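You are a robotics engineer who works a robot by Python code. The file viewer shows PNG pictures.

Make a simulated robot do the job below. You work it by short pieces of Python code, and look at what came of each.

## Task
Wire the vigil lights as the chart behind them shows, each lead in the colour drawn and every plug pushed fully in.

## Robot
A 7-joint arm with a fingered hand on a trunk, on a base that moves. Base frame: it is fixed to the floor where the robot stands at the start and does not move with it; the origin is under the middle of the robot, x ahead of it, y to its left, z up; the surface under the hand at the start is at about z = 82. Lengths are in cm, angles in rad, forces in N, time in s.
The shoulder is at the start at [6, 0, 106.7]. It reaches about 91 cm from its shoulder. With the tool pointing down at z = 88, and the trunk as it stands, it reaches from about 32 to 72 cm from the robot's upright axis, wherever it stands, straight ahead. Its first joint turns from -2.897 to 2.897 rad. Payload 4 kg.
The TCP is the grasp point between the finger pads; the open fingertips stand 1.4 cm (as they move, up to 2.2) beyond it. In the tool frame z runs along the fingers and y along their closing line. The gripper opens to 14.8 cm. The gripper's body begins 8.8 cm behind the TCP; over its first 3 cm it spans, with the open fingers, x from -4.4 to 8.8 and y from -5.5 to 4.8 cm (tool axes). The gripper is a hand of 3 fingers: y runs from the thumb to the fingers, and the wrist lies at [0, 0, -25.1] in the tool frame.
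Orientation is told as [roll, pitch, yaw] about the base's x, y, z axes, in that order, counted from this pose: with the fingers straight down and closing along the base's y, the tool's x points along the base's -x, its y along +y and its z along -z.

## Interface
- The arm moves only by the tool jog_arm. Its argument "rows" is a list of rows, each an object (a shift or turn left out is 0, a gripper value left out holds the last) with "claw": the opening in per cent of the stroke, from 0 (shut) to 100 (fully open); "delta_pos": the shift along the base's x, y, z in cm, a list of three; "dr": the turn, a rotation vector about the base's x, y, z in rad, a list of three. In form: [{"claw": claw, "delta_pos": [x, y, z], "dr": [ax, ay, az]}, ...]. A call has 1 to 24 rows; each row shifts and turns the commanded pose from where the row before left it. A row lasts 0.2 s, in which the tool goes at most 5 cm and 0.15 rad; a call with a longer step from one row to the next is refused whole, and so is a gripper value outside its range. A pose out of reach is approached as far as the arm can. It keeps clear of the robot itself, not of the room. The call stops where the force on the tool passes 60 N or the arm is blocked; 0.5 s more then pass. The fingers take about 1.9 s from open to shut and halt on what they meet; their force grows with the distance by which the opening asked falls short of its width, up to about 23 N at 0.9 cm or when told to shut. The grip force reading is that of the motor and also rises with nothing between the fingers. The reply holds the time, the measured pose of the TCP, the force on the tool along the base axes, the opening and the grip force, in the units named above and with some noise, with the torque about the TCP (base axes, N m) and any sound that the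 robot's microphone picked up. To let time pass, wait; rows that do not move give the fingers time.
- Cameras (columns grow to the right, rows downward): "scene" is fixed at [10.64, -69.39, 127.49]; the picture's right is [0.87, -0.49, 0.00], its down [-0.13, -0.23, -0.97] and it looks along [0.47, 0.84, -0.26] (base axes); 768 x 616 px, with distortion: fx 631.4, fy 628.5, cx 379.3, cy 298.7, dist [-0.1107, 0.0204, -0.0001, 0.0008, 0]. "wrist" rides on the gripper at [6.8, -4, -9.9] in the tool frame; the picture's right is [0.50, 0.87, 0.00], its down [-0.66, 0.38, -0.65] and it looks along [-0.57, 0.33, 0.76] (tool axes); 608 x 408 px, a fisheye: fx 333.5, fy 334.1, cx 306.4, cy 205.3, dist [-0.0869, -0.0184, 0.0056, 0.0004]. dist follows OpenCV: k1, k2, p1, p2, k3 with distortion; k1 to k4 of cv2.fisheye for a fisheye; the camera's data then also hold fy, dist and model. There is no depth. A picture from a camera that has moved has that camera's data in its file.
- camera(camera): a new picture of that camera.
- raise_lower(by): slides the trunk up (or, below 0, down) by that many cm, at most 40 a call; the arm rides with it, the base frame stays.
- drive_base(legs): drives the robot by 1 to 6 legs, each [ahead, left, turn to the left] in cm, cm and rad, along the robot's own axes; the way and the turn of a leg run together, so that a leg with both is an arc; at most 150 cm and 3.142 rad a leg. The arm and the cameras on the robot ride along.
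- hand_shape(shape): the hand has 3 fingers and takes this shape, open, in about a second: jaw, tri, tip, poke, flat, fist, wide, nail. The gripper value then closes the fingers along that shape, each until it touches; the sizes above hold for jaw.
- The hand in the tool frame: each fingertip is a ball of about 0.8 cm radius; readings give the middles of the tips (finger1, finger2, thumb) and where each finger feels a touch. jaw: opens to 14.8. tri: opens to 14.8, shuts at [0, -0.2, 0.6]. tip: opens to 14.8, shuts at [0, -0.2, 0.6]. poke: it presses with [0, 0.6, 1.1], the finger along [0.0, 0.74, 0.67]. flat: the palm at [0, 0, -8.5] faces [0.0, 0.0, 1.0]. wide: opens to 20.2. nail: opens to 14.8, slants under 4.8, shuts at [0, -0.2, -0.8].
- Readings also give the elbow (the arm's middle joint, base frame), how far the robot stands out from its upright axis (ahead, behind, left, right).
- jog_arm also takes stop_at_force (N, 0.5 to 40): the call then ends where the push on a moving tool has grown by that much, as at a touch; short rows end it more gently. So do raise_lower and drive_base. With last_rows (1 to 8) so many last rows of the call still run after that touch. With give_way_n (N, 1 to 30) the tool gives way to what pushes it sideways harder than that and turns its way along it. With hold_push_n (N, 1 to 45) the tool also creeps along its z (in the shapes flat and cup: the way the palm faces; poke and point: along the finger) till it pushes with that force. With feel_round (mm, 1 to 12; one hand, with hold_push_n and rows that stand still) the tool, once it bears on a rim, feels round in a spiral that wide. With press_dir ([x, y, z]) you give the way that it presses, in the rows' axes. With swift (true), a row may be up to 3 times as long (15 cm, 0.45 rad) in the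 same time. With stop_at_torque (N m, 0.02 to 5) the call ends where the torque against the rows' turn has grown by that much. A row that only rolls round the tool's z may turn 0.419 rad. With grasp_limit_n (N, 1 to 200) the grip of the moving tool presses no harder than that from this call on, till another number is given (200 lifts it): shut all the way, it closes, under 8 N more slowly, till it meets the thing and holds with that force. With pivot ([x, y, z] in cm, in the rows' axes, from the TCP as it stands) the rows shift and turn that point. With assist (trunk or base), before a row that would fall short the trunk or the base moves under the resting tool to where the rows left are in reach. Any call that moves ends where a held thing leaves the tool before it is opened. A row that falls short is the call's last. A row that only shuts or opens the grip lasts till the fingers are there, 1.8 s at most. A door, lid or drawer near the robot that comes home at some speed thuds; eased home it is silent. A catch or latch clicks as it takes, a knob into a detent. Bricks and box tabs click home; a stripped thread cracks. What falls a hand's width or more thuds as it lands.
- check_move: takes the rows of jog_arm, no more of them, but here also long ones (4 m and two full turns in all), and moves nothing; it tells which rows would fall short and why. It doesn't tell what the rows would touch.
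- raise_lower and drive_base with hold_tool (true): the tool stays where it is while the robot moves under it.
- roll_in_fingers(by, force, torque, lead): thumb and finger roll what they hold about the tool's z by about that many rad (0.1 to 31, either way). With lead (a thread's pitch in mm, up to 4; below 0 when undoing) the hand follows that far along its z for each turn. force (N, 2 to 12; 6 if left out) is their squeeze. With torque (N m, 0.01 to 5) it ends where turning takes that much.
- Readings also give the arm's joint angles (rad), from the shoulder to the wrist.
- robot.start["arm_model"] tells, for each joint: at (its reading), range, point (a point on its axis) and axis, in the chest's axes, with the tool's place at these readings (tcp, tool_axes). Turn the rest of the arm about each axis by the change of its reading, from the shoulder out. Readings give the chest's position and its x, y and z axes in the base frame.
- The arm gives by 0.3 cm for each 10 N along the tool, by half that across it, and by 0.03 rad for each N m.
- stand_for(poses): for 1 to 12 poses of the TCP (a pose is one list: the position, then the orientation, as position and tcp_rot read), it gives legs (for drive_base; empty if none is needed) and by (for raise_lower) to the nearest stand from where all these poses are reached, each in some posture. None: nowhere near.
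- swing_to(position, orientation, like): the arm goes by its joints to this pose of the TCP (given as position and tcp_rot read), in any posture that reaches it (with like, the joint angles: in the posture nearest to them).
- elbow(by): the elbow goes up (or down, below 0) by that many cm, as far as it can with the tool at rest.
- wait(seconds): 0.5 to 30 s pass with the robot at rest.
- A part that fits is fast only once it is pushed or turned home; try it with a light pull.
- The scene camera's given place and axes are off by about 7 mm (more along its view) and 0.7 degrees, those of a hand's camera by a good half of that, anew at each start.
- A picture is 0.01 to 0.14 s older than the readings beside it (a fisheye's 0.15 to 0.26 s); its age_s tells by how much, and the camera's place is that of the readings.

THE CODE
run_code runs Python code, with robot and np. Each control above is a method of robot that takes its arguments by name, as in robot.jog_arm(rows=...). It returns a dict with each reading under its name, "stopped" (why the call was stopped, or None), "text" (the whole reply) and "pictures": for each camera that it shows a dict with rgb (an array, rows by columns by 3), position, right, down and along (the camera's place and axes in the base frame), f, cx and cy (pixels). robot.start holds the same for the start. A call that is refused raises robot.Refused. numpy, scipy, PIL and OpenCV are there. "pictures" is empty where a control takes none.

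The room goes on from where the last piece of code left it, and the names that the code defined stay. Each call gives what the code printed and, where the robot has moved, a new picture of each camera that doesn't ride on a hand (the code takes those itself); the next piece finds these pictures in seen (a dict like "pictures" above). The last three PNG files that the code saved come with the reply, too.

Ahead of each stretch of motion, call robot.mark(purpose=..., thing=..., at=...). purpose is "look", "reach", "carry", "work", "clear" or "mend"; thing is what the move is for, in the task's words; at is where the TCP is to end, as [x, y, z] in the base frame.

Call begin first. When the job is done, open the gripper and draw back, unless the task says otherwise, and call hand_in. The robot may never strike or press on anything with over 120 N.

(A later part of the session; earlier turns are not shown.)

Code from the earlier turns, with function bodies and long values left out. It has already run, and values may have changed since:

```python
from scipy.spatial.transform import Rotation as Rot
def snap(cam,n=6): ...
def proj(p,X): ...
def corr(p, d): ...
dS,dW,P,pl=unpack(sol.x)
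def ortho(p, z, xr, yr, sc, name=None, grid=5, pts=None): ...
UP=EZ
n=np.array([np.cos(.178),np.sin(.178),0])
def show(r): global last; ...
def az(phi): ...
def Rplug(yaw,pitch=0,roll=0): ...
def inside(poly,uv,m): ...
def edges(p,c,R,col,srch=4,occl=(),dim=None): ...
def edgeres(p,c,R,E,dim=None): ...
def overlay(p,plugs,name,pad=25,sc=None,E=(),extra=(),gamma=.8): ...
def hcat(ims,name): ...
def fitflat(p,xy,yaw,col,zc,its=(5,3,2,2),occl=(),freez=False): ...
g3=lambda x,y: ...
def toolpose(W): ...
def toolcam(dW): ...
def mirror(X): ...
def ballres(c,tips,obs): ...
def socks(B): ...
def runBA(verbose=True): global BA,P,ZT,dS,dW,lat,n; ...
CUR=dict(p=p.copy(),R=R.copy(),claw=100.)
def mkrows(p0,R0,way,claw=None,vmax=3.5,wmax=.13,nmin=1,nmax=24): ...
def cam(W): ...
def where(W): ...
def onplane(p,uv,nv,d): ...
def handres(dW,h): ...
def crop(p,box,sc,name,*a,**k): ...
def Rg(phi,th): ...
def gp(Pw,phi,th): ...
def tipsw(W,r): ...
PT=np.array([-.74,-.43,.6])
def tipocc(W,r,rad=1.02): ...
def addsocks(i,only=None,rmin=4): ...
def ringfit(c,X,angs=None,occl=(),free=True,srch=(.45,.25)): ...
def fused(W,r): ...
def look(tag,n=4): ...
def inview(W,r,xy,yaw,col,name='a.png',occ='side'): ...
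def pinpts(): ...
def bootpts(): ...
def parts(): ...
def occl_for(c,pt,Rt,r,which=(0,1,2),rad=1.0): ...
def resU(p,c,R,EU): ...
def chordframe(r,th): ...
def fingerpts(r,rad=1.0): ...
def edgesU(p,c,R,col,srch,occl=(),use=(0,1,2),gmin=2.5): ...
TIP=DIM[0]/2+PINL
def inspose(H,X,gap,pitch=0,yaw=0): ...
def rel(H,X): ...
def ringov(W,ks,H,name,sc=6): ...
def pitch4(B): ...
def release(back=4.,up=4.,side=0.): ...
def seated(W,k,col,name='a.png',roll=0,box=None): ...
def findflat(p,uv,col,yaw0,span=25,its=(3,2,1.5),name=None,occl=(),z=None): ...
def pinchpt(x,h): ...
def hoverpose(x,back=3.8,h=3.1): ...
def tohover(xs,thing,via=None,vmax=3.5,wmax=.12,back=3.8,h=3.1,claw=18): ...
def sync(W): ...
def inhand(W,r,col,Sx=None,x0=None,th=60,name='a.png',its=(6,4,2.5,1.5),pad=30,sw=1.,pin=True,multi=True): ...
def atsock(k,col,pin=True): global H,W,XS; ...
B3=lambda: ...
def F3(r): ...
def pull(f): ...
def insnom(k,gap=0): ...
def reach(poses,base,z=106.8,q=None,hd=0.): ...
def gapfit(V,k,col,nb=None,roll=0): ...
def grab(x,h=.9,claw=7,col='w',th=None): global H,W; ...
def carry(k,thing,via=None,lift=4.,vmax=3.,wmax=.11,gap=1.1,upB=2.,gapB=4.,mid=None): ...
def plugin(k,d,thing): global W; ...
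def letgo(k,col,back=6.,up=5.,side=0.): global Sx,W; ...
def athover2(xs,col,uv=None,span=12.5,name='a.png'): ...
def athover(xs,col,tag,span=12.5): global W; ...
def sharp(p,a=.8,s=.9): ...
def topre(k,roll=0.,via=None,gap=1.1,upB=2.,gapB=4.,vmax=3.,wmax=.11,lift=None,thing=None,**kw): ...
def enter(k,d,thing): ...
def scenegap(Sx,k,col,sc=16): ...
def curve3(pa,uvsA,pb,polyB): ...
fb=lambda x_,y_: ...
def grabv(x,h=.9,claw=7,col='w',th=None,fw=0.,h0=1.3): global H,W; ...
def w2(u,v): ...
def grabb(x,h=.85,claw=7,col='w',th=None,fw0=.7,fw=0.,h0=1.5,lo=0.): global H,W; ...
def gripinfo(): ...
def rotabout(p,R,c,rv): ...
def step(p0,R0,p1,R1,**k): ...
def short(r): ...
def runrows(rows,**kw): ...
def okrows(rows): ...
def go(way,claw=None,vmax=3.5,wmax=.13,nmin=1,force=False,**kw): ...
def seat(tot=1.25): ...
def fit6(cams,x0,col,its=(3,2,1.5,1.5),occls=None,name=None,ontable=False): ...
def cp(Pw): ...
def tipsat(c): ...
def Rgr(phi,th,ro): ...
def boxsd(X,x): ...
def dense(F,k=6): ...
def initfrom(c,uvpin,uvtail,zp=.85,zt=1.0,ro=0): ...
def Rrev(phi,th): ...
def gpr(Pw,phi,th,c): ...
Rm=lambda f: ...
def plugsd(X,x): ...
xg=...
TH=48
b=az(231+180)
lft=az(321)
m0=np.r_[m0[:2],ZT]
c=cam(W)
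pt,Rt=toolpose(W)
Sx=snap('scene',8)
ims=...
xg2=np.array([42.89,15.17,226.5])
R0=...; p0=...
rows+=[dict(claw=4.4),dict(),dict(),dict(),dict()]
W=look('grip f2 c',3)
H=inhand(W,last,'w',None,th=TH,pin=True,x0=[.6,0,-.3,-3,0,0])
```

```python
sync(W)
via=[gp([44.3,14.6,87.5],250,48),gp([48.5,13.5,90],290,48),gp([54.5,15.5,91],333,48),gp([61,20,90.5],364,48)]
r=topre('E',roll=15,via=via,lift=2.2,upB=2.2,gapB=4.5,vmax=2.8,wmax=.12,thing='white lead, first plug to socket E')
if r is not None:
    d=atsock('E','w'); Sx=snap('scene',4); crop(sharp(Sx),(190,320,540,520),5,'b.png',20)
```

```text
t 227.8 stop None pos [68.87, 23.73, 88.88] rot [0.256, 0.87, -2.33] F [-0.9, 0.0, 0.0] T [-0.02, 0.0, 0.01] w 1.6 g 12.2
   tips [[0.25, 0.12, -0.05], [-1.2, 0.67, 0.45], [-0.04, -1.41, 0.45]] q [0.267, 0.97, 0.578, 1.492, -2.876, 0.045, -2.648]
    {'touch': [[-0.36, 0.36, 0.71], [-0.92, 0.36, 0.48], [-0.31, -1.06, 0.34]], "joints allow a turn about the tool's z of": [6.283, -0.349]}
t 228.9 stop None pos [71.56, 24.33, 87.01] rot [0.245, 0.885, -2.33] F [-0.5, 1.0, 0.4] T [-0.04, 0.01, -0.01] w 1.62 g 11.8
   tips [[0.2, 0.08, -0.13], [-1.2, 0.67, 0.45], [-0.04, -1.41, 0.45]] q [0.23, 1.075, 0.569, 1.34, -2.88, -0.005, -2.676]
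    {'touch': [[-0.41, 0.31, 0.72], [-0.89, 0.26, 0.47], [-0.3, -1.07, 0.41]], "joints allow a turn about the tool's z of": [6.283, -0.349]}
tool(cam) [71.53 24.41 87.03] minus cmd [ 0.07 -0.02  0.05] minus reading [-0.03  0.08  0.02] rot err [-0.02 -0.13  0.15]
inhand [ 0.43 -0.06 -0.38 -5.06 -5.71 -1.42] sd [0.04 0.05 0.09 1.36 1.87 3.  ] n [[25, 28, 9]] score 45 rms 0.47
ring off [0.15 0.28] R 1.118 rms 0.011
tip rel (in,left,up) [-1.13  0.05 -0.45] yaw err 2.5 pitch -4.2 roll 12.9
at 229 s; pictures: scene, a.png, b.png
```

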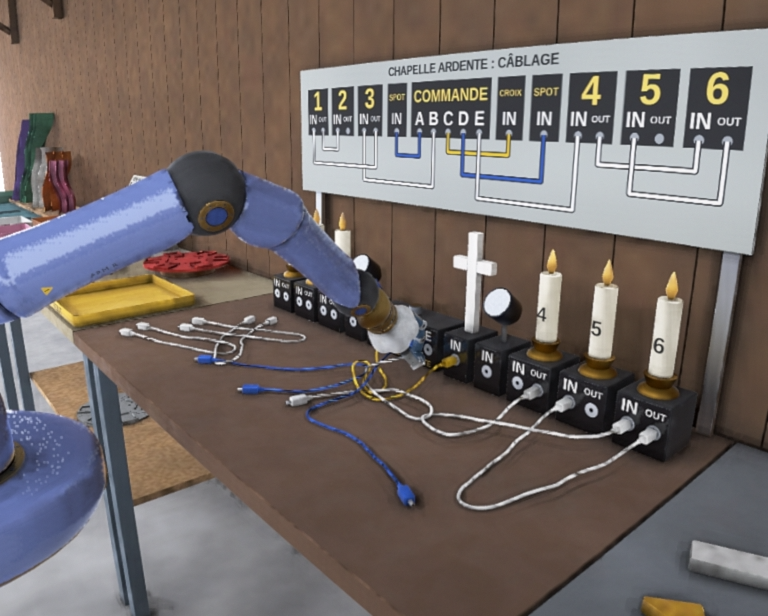

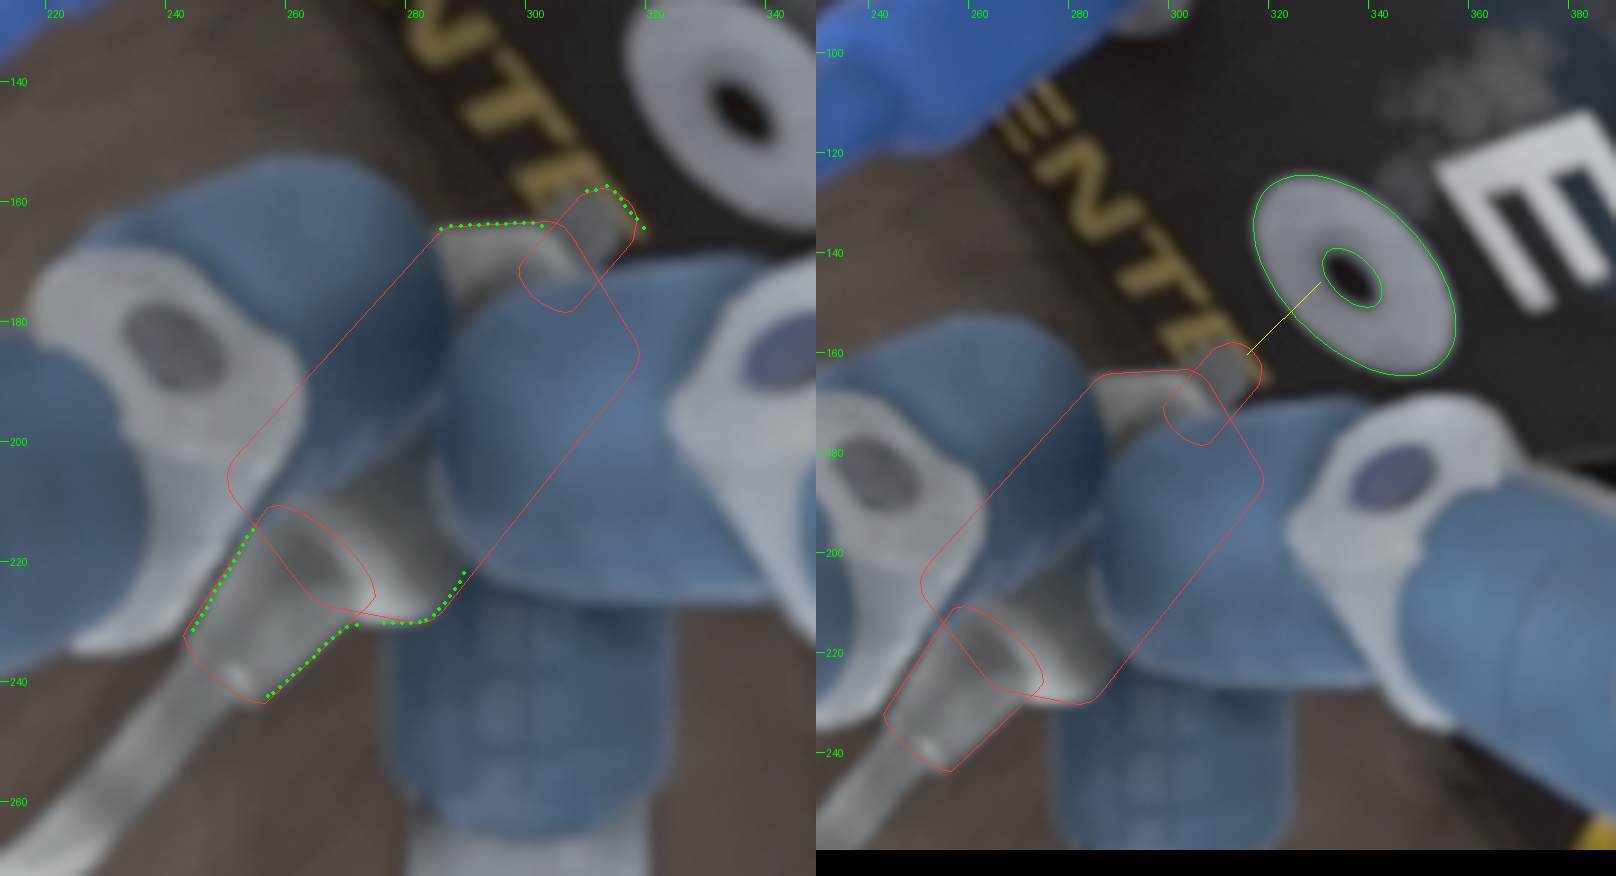

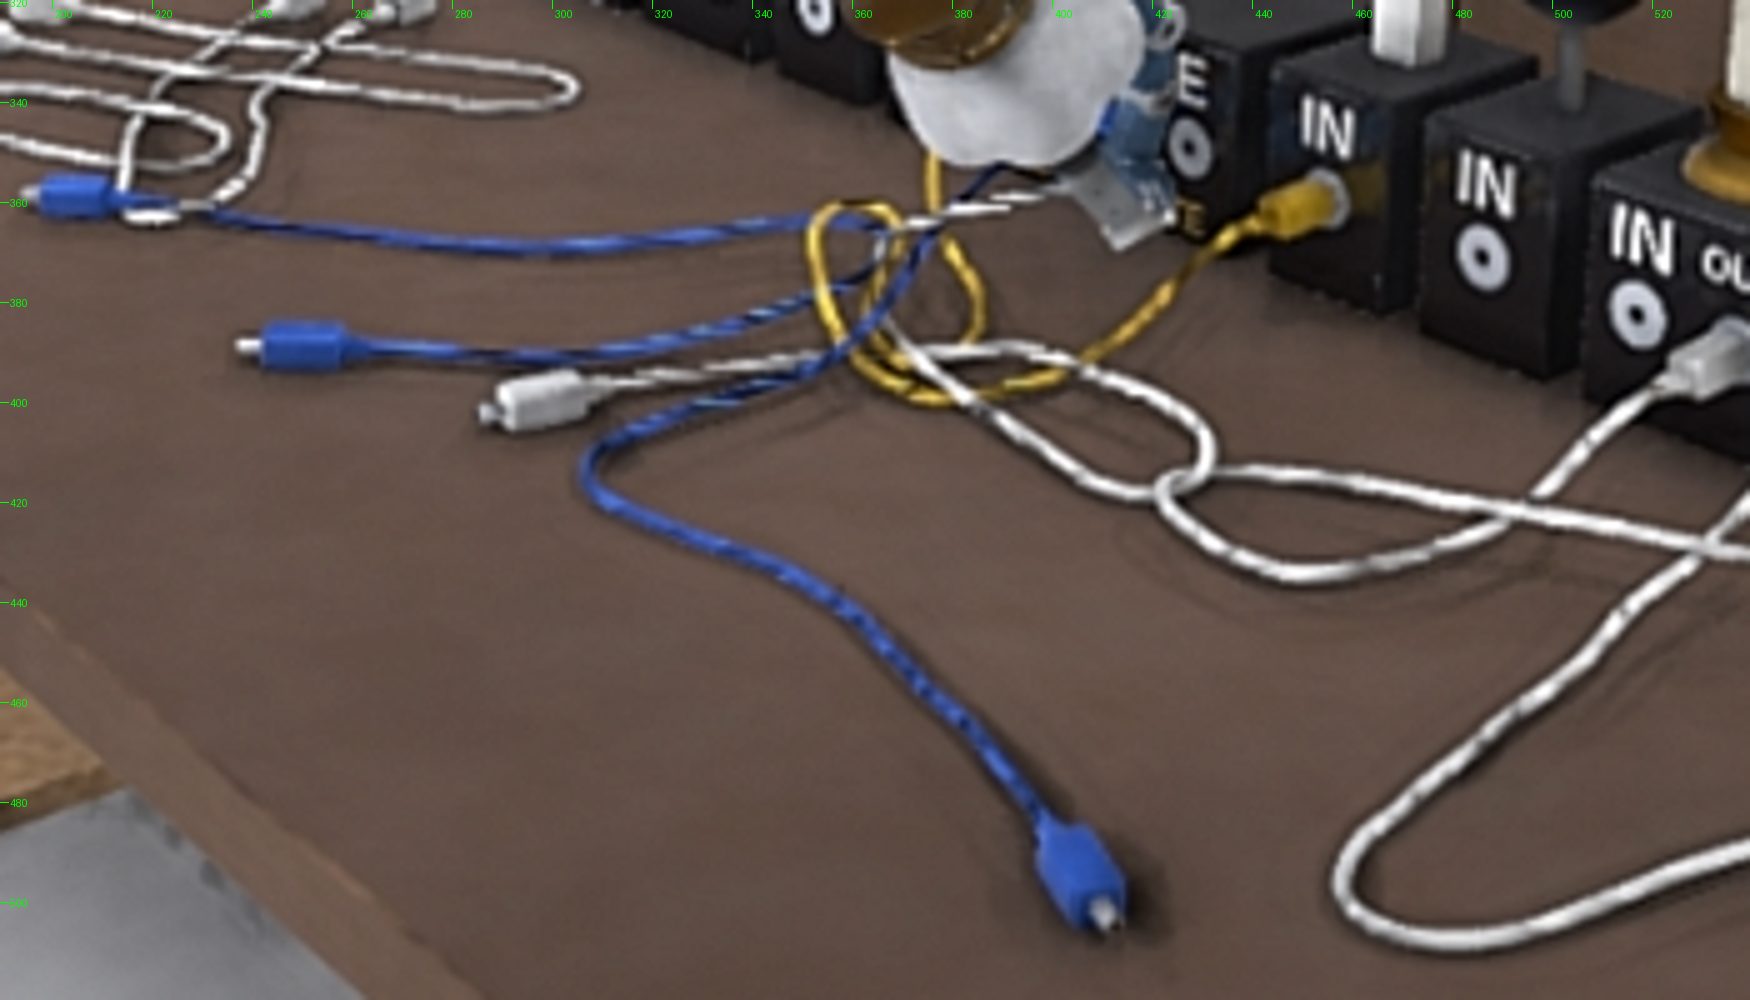

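```python
def align(d,gap=.6):
    ax=H['Rw'][:,0]; rv=np.cross(ax,n); arm=toolpose(W)[1]@(H['c']+H['R'][:,0]*TIP)
    c0=-lat*d[1]-UP*d[2]+n*(-d[0]-gap)-(Rot.from_rotvec(rv).apply(arm)-arm)
    rows=[dict(delta_pos=(c0*e).tolist(),dr=(rv*e).tolist()) for e in (.45,.4,.15)]
    if okrows(rows): return runrows(rows)
robot.mark(purpose='work',thing='white lead, first plug into socket E',at=(CUR['p']+n*2.05+UP*.3).tolist())
r=align(d,.75); d=atsock('E','w')
```

```text
t 230.3 stop None pos [71.84, 24.53, 87.21] rot [0.312, 0.94, -2.324] F [-0.1, -0.7, -0.2] T [0.0, 0.01, -0.01] w 1.62 g 12.5
   tips [[0.2, 0.08, -0.13], [-1.2, 0.67, 0.45], [-0.04, -1.41, 0.45]] q [0.262, 1.094, 0.632, 1.395, -2.88, 0.141, -2.707]
    {'touch': [[-0.42, 0.33, 0.68], [-0.99, 0.32, 0.49], [-0.3, -1.0, 0.38]], "joints allow a turn about the tool's z of": [6.283, -0.175]}
tool(cam) [71.82 24.53 87.28] minus cmd [ 0.1  -0.02  0.05] minus reading [-0.02 -0.    0.07] rot err [-0.19 -0.1  -0.09]
inhand [ 0.4  -0.05 -0.42 -3.22 -5.48 -1.31] sd [0.04 0.06 0.09 1.63 2.5  3.31] n [[27, 29, 5]] score 44 rms 0.41
ring off [0.12 0.28] R 1.117 rms 0.010
tip rel (in,left,up) [-0.75  0.1  -0.02] yaw err 1.5 pitch 0.6 roll 12.6
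at 230 s; pictures: scene, a.png
```

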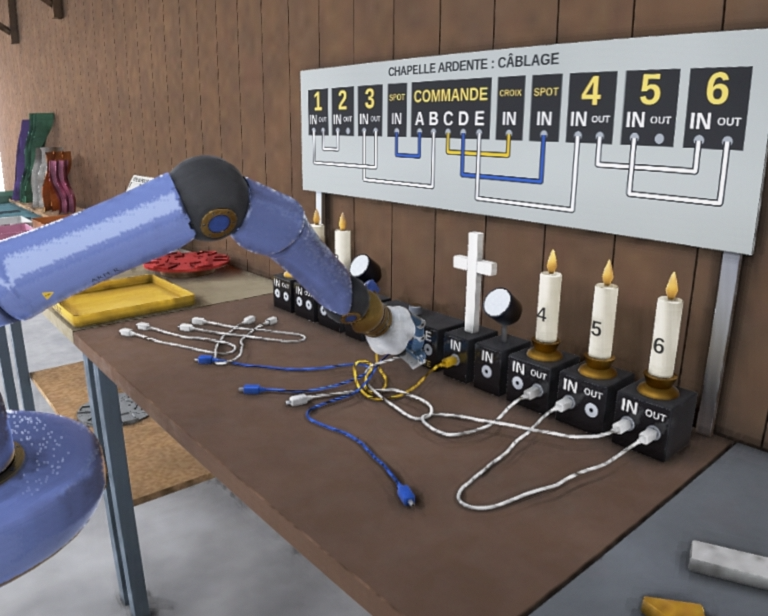

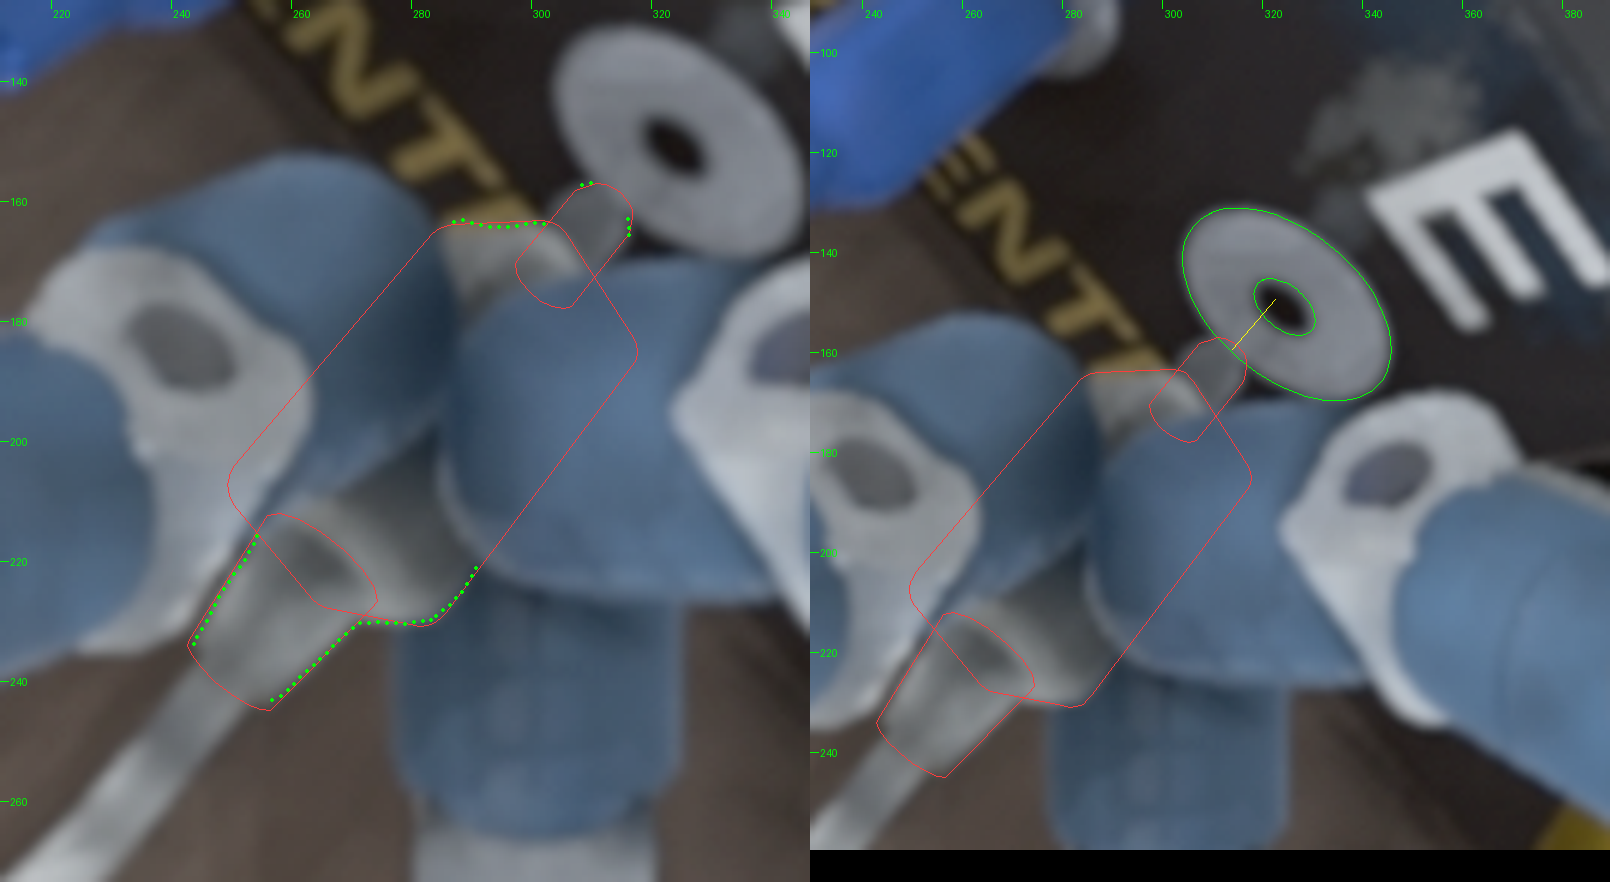

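```python
d[1]=.06
ok=plugin('E',d,'white lead, first plug into socket E')
```

```text
t 232.3 stop None pos [72.61, 24.66, 87.19] rot [0.312, 0.94, -2.324] F [-1.2, -1.6, 0.0] T [-0.03, 0.03, 0.02] w 1.63 g 12.0
   tips [[0.13, 0.23, -0.08], [-1.2, 0.67, 0.45], [-0.05, -1.48, 0.35]] q [0.237, 1.107, 0.609, 1.342, -2.869, 0.11, -2.705]
    {'mean force': [-1.46, -0.78, 0.79], 'touch': [[-0.42, 0.35, 0.66], [-0.9, 0.28, 0.53], [-0.29, -1.03, 0.32]], "joints allow a turn about the tool's z of": [6.283, -0.175]}
F [-1.58 -0.5   0.79] travel [ 0.78 -0.02 -0.02]
t 234.7 stop None pos [73.68, 24.75, 87.31] rot [0.31, 0.938, -2.324] F [-8.4, -2.3, -0.1] T [-0.01, 0.08, 0.02] w 1.76 g 11.6
   tips [[0.15, 0.07, -0.11], [-1.13, 0.65, 0.42], [-0.05, -1.48, 0.35]] q [0.204, 1.122, 0.579, 1.278, -2.857, 0.068, -2.698]
    {'mean force': [-9.14, -2.87, 0.66], 'touch': [None, [-1.01, 0.13, 0.42], [-0.32, -1.04, 0.41]], "joints allow a turn about the tool's z of": [6.283, -0.175], 'heard': 'snap'}
F [-9.51 -1.12  0.66] heard snap
t 236.2 stop None pos [73.46, 24.74, 87.34] rot [0.313, 0.942, -2.322] F [2.2, 0.3, 0.9] T [0.03, -0.06, -0.06] w 1.56 g 11.9
   tips [[0.25, 0.03, 0.03], [-1.2, 0.87, 0.37], [0.0, -1.35, 0.48]] q [0.216, 1.119, 0.593, 1.3, -2.862, 0.089, -2.702]
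    {'mean force': [1.6, -0.04, -0.46], 'touch': [[-0.25, 0.33, 0.86], [-0.91, 0.49, 0.49], [-0.37, -0.93, 0.45]], "joints allow a turn about the tool's z of": [6.283, -0.175]}
pull F [ 1.56 -0.34 -0.46]
OK [-1.79 -0.22  1.48]
at 236 s; pictures: scene, b.png
```

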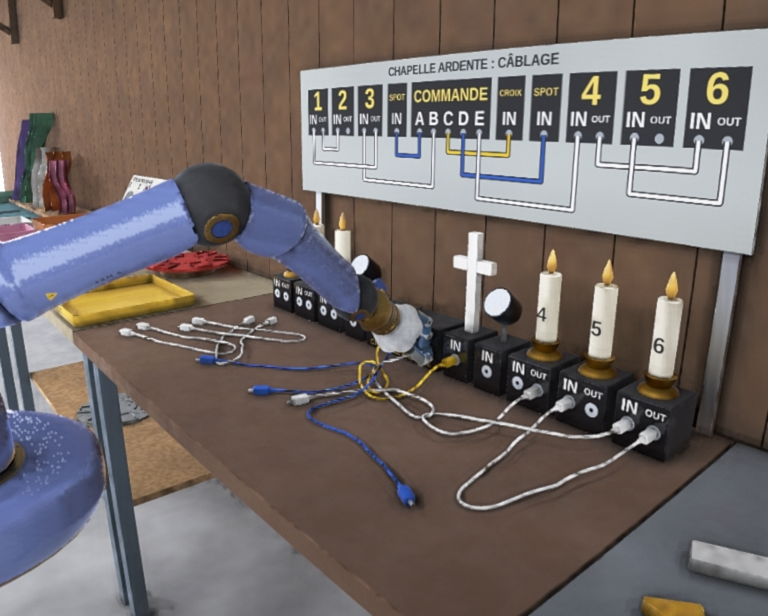

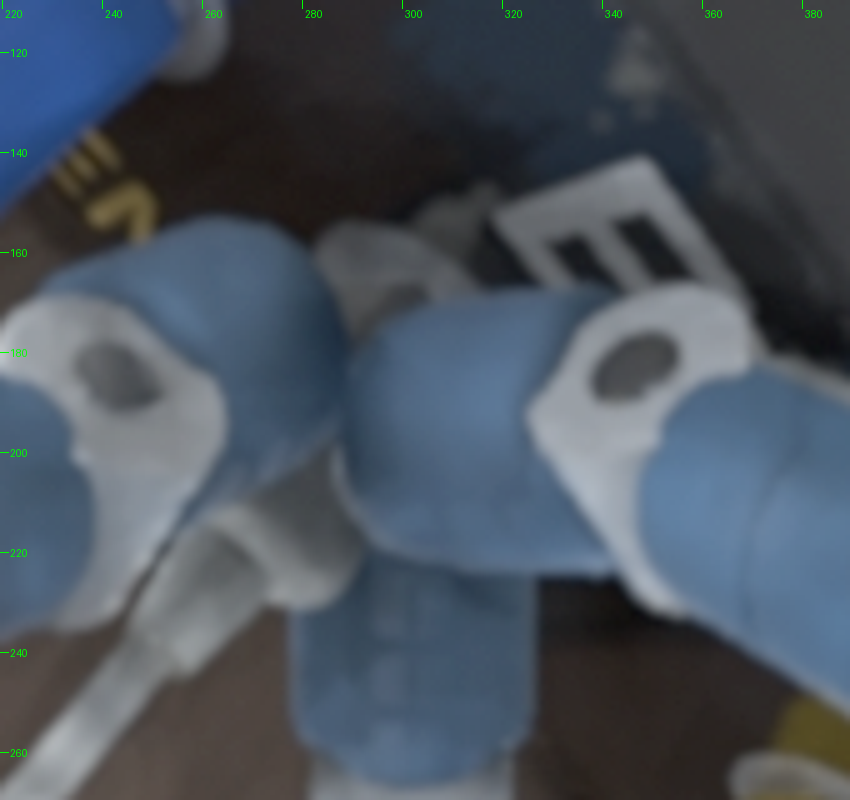

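```python
def release(back=4.,up=4.,side=0.):
    rows=[dict(claw=13),dict(),dict(delta_pos=(-n*.35+UP*.1).tolist(),claw=15.2),dict(delta_pos=(-n*.55+UP*.5).tolist()),dict(delta_pos=(-n*.8+UP*1.1).tolist(),claw=18)]
    rest=-n*(back-1.7)+UP*(up-1.7)+lat*side
    rows+=[dict(delta_pos=(rest*f).tolist()) for f in (.4,.4,.2)]
    return runrows(rows)
letgo('E','w',back=7,up=8,side=-1)
cs=corr(Sx,dS); crop(sharp(Sx),(190,320,470,480),6,'b.png',20); ortho(cs,ZT+.4,(30,86),(-28,62),19,'c.png')
```

```text
t 238.3 stop None pos [66.63, 22.57, 95.38] rot [0.316, 0.943, -2.322] F [0.6, -1.1, 0.3] T [0.0, -0.02, -0.02] w 2.66 g 0.0
   tips [[1.8, 0.94, 0.65], [-1.76, 1.09, 0.6], [0.03, -2.12, 0.54]] q [0.391, 0.824, 0.696, 1.667, -2.847, 0.134, -2.656]
    {"joints allow a turn about the tool's z of": [6.283, -0.349]}
tool(cam) [66.63 22.55 95.33] minus cmd [-0.02  0.04  0.07] minus reading [ 0.   -0.02 -0.05] rot err [-0.15 -0.03 -0.06]
after E E gap 0.14 yaw 0.1 pitch -0.0 roll 17.1 ring off [0.23 0.06] 34
at 238 s; pictures: scene, a.png, b.png, c.png
```

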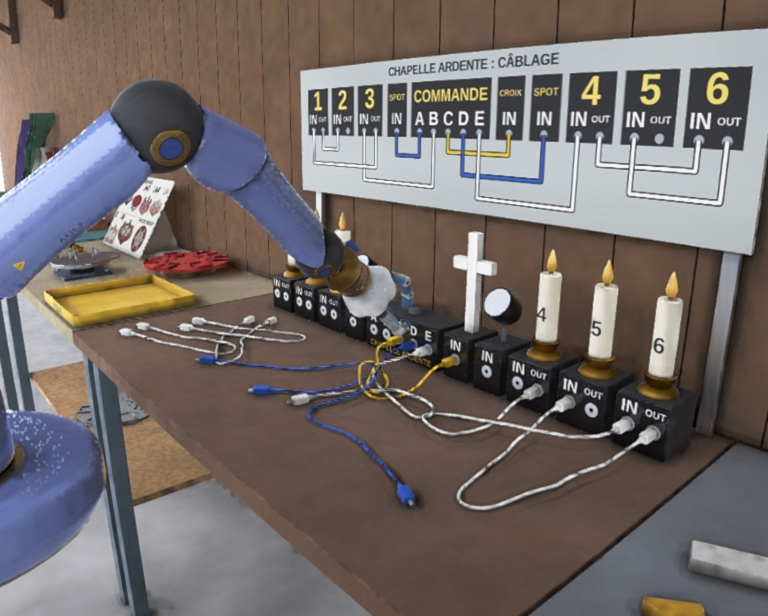

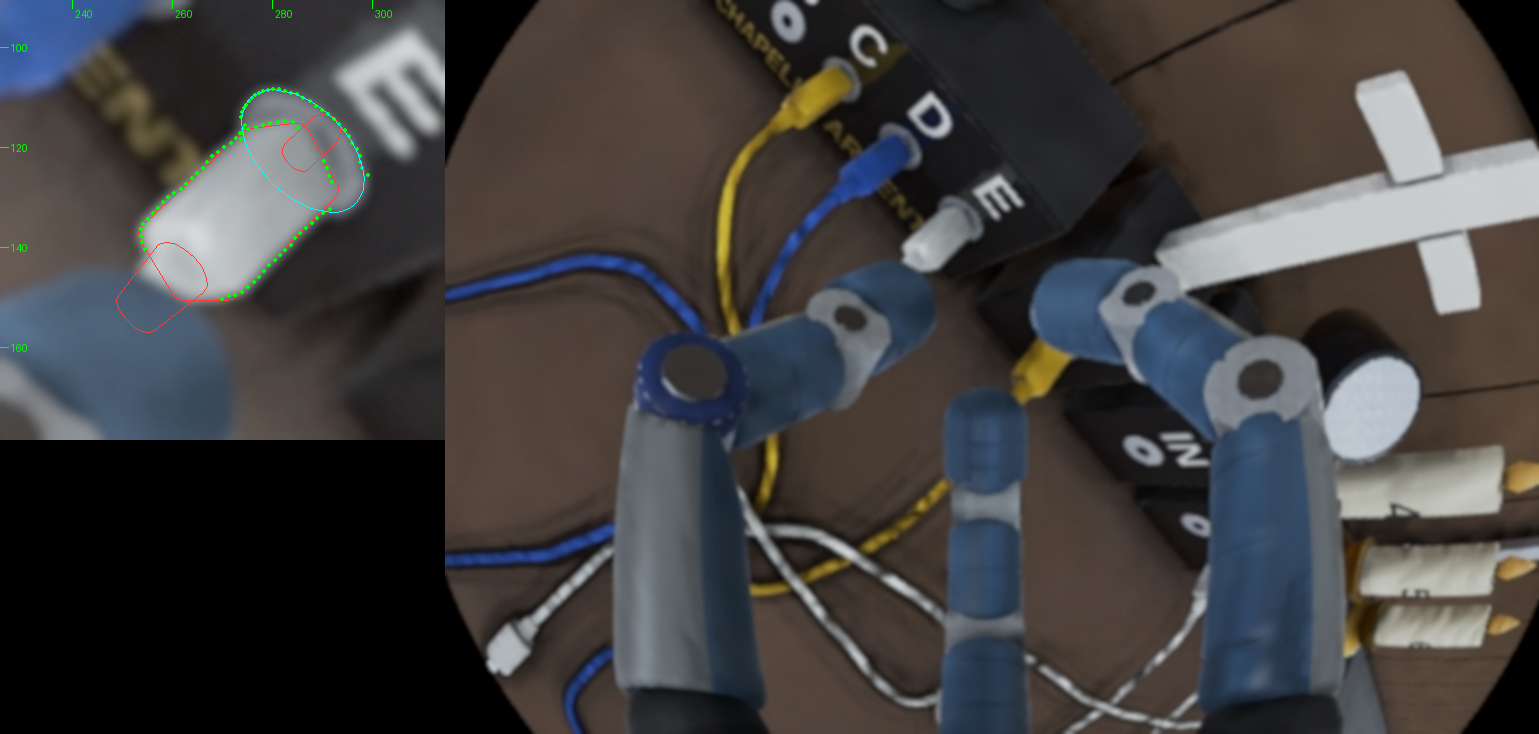

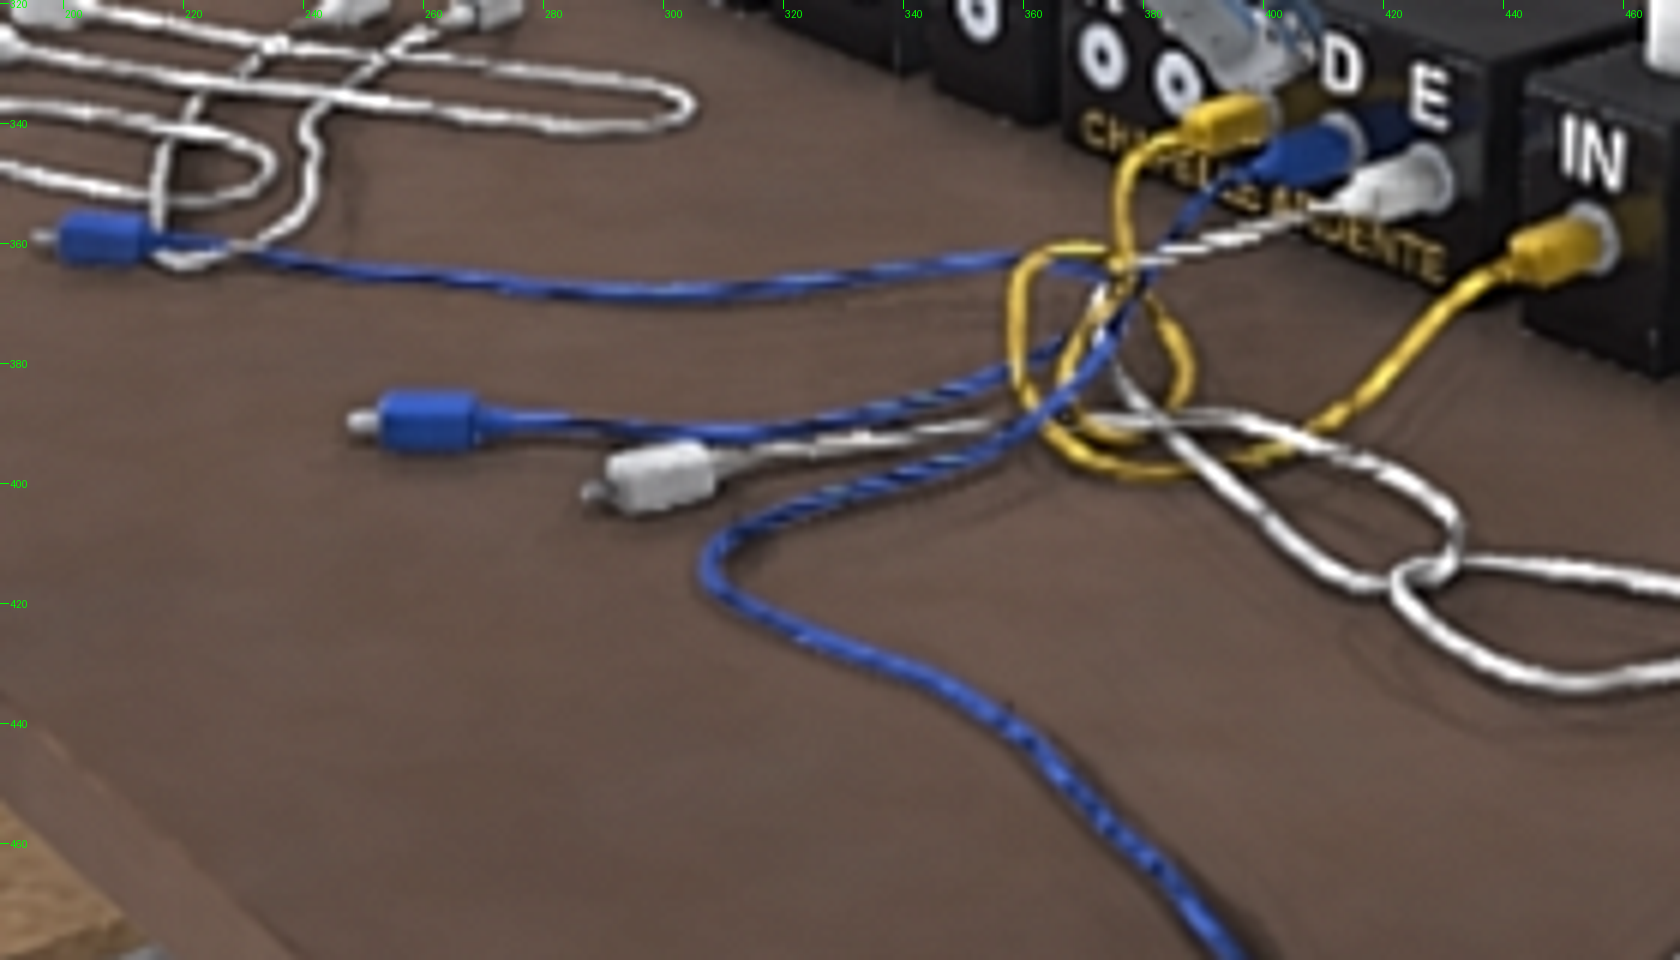

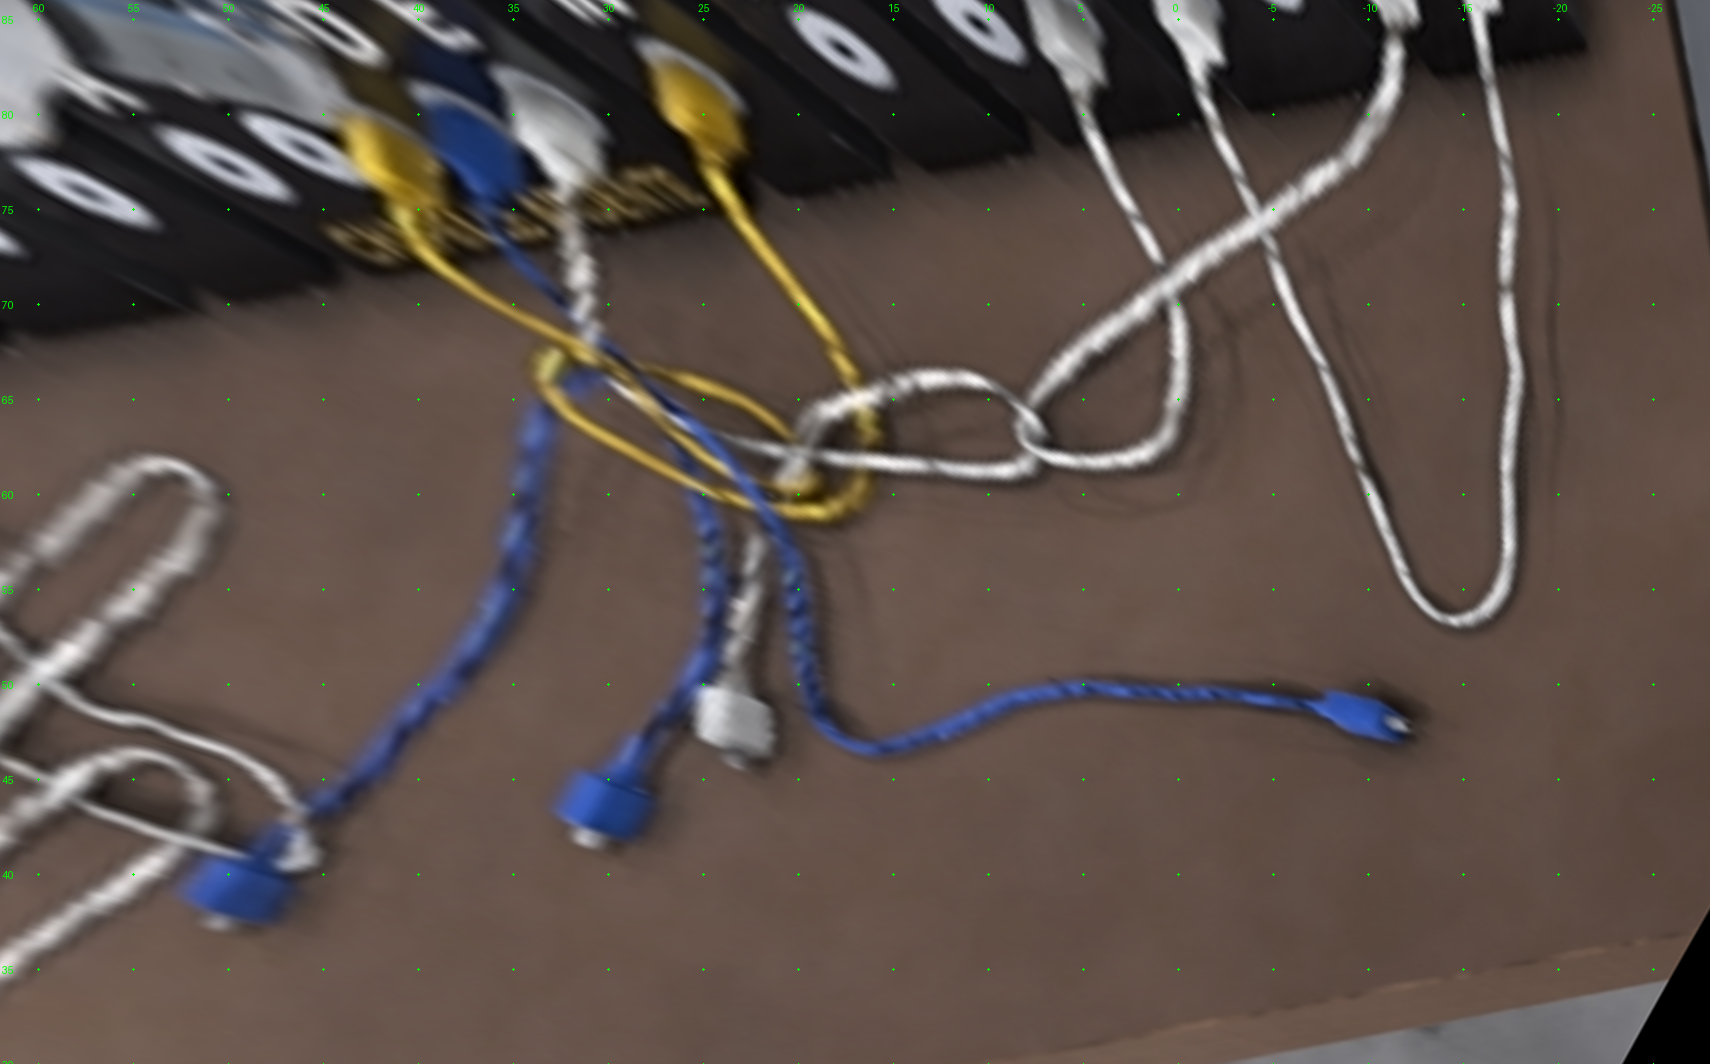

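```python
c=cam(W); x1=initfrom(cs,(288.5,401.3),(314,396),.68,.7,0); print(x1)
xf1i,i1=fit6([cs,c],x1,'w',ontable=True,its=(3,2,1.5),name='c.png')
xs=np.r_[xf1i[:2],xf1i[3]]; TH=50
robot.mark(purpose='reach',thing='white lead, second plug',at=gp(pinchpt(xs,.9),xs[2],TH)[0].tolist())
r=show(robot.drive_base(legs=[[9.5,0,0]],hold_tool=True)); print(r['robot x, y, heading'],r['chest position'],r['text'][-300:])
W=look('drove fwd',2); sync(W)
ph=xs[2]-360
way=[gp([59,18,96],-45,48),gp([52,17,94.5],-115,46),gp(pinchpt(xs,7.5)-az(ph)*2.2,ph+8,47),gp(pinchpt(xs,3.4)-az(ph)*1.2,ph,TH)]
print(okrows(mkrows(CUR['p'],CUR['R'],way+[gp(pinchpt(xs,.9),ph,TH)],vmax=3.5,wmax=.14)))
```

```text
[ 47.83  22.72  82.68 178.15  -0.25   0.  ]
fit6 [ 47.74  22.87   0.65 180.48   0.52  -6.04] score 99/138
t 240.8 stop None pos [66.55, 22.5, 95.3] rot [0.315, 0.942, -2.321] F [0.2, -0.2, 0.5] T [-0.04, -0.01, 0.02] w 2.66 g 0.1
   tips [[1.8, 0.94, 0.65], [-1.83, 1.15, 0.59], [0.03, -2.12, 0.54]] q [0.613, 0.716, 0.909, 2.054, -2.859, 0.344, -2.658]
[1.78, 8.77, 0.001] [1.65, 9.08, 106.49] 909, 2.054, -2.859, 0.344, -2.658]
elbow: [28.99, -2.45, 130.59]
trunk travel left (down, up): [-50.1, 8.9]
robot x, y, heading: [1.78, 8.77, 0.001]
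stands out: [67.8, 30.7, 34.2, 29.9]
chest position: [1.65, 9.08, 106.49]
chest axes: [[1.0, 0.0002, 0.0002], [-0.0002, 1.0, 0.0], [-0.0002, 0.0, 1.0]]
True
at 241 s; pictures: scene, c.png
```

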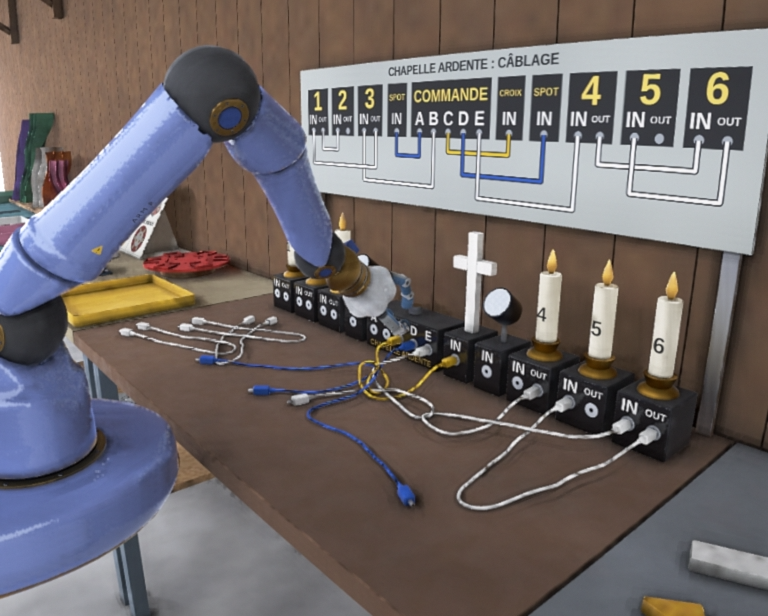

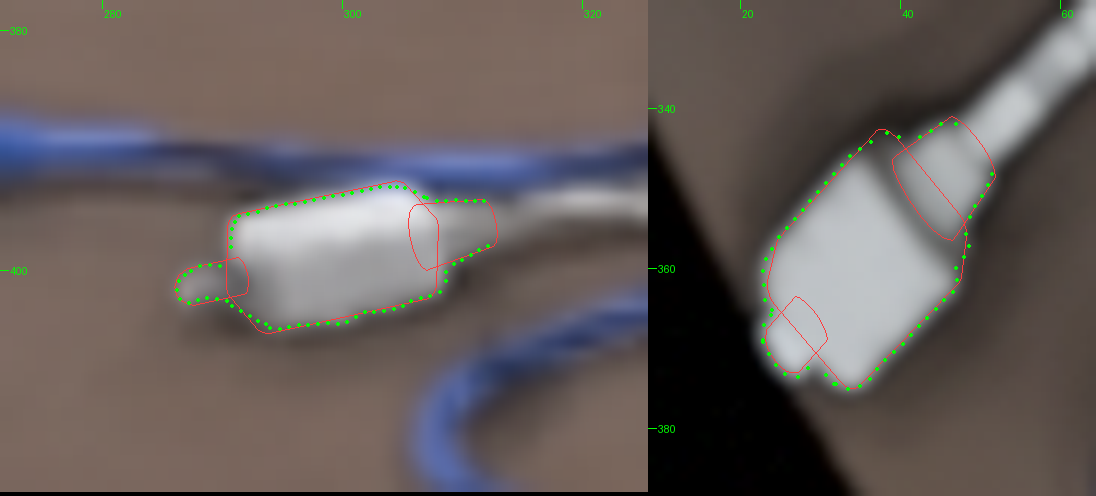

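```python
r=go(way,claw=18,vmax=3.5,wmax=.14)
W=look('hov f1'); where(W); c=cam(W); Sx=snap('scene',6)
x=athover2(xs,'w',uv=proj(c,np.r_[xs[:2],ZT+.68])[0],span=0); crop(sharp(Sx),(230,300,470,450),7,'b.png',20)
```

```text
t 246.0 stop None pos [50.3, 22.66, 90.23] rot [0.503, 0.692, 0.866] F [0.0, 0.7, 0.3] T [0.03, 0.01, 0.0] w 2.67 g 0.1
   tips [[1.8, 0.94, 0.65], [-1.77, 1.08, 0.61], [0.03, -2.12, 0.54]] q [-0.119, 1.162, 0.361, 0.859, -0.154, 1.974, -1.838]
    {"joints allow a turn about the tool's z of": [5.236, -1.222]}
t 246.7 stop None pos [49.38, 22.8, 86.52] rot [0.537, 0.728, 0.74] F [0.7, 0.0, -0.6] T [-0.01, 0.01, -0.01] w 2.67 g 0.0
   tips [[1.8, 0.94, 0.65], [-1.77, 1.08, 0.61], [0.03, -2.12, 0.54]] q [-0.077, 1.216, 0.356, 0.899, -0.073, 1.899, -1.74]
    {"joints allow a turn about the tool's z of": [5.061, -1.571]}
tool(cam) [49.44 22.81 86.45] minus cmd [ 0.01 -0.07  0.02] minus reading [ 0.06  0.01 -0.07] rot err [ 0.13  0.01 -0.03]
plug [ 47.88  22.7  179.6 ] score 44/67 rms 0.53
at 247 s; pictures: scene, a.png, b.png
```

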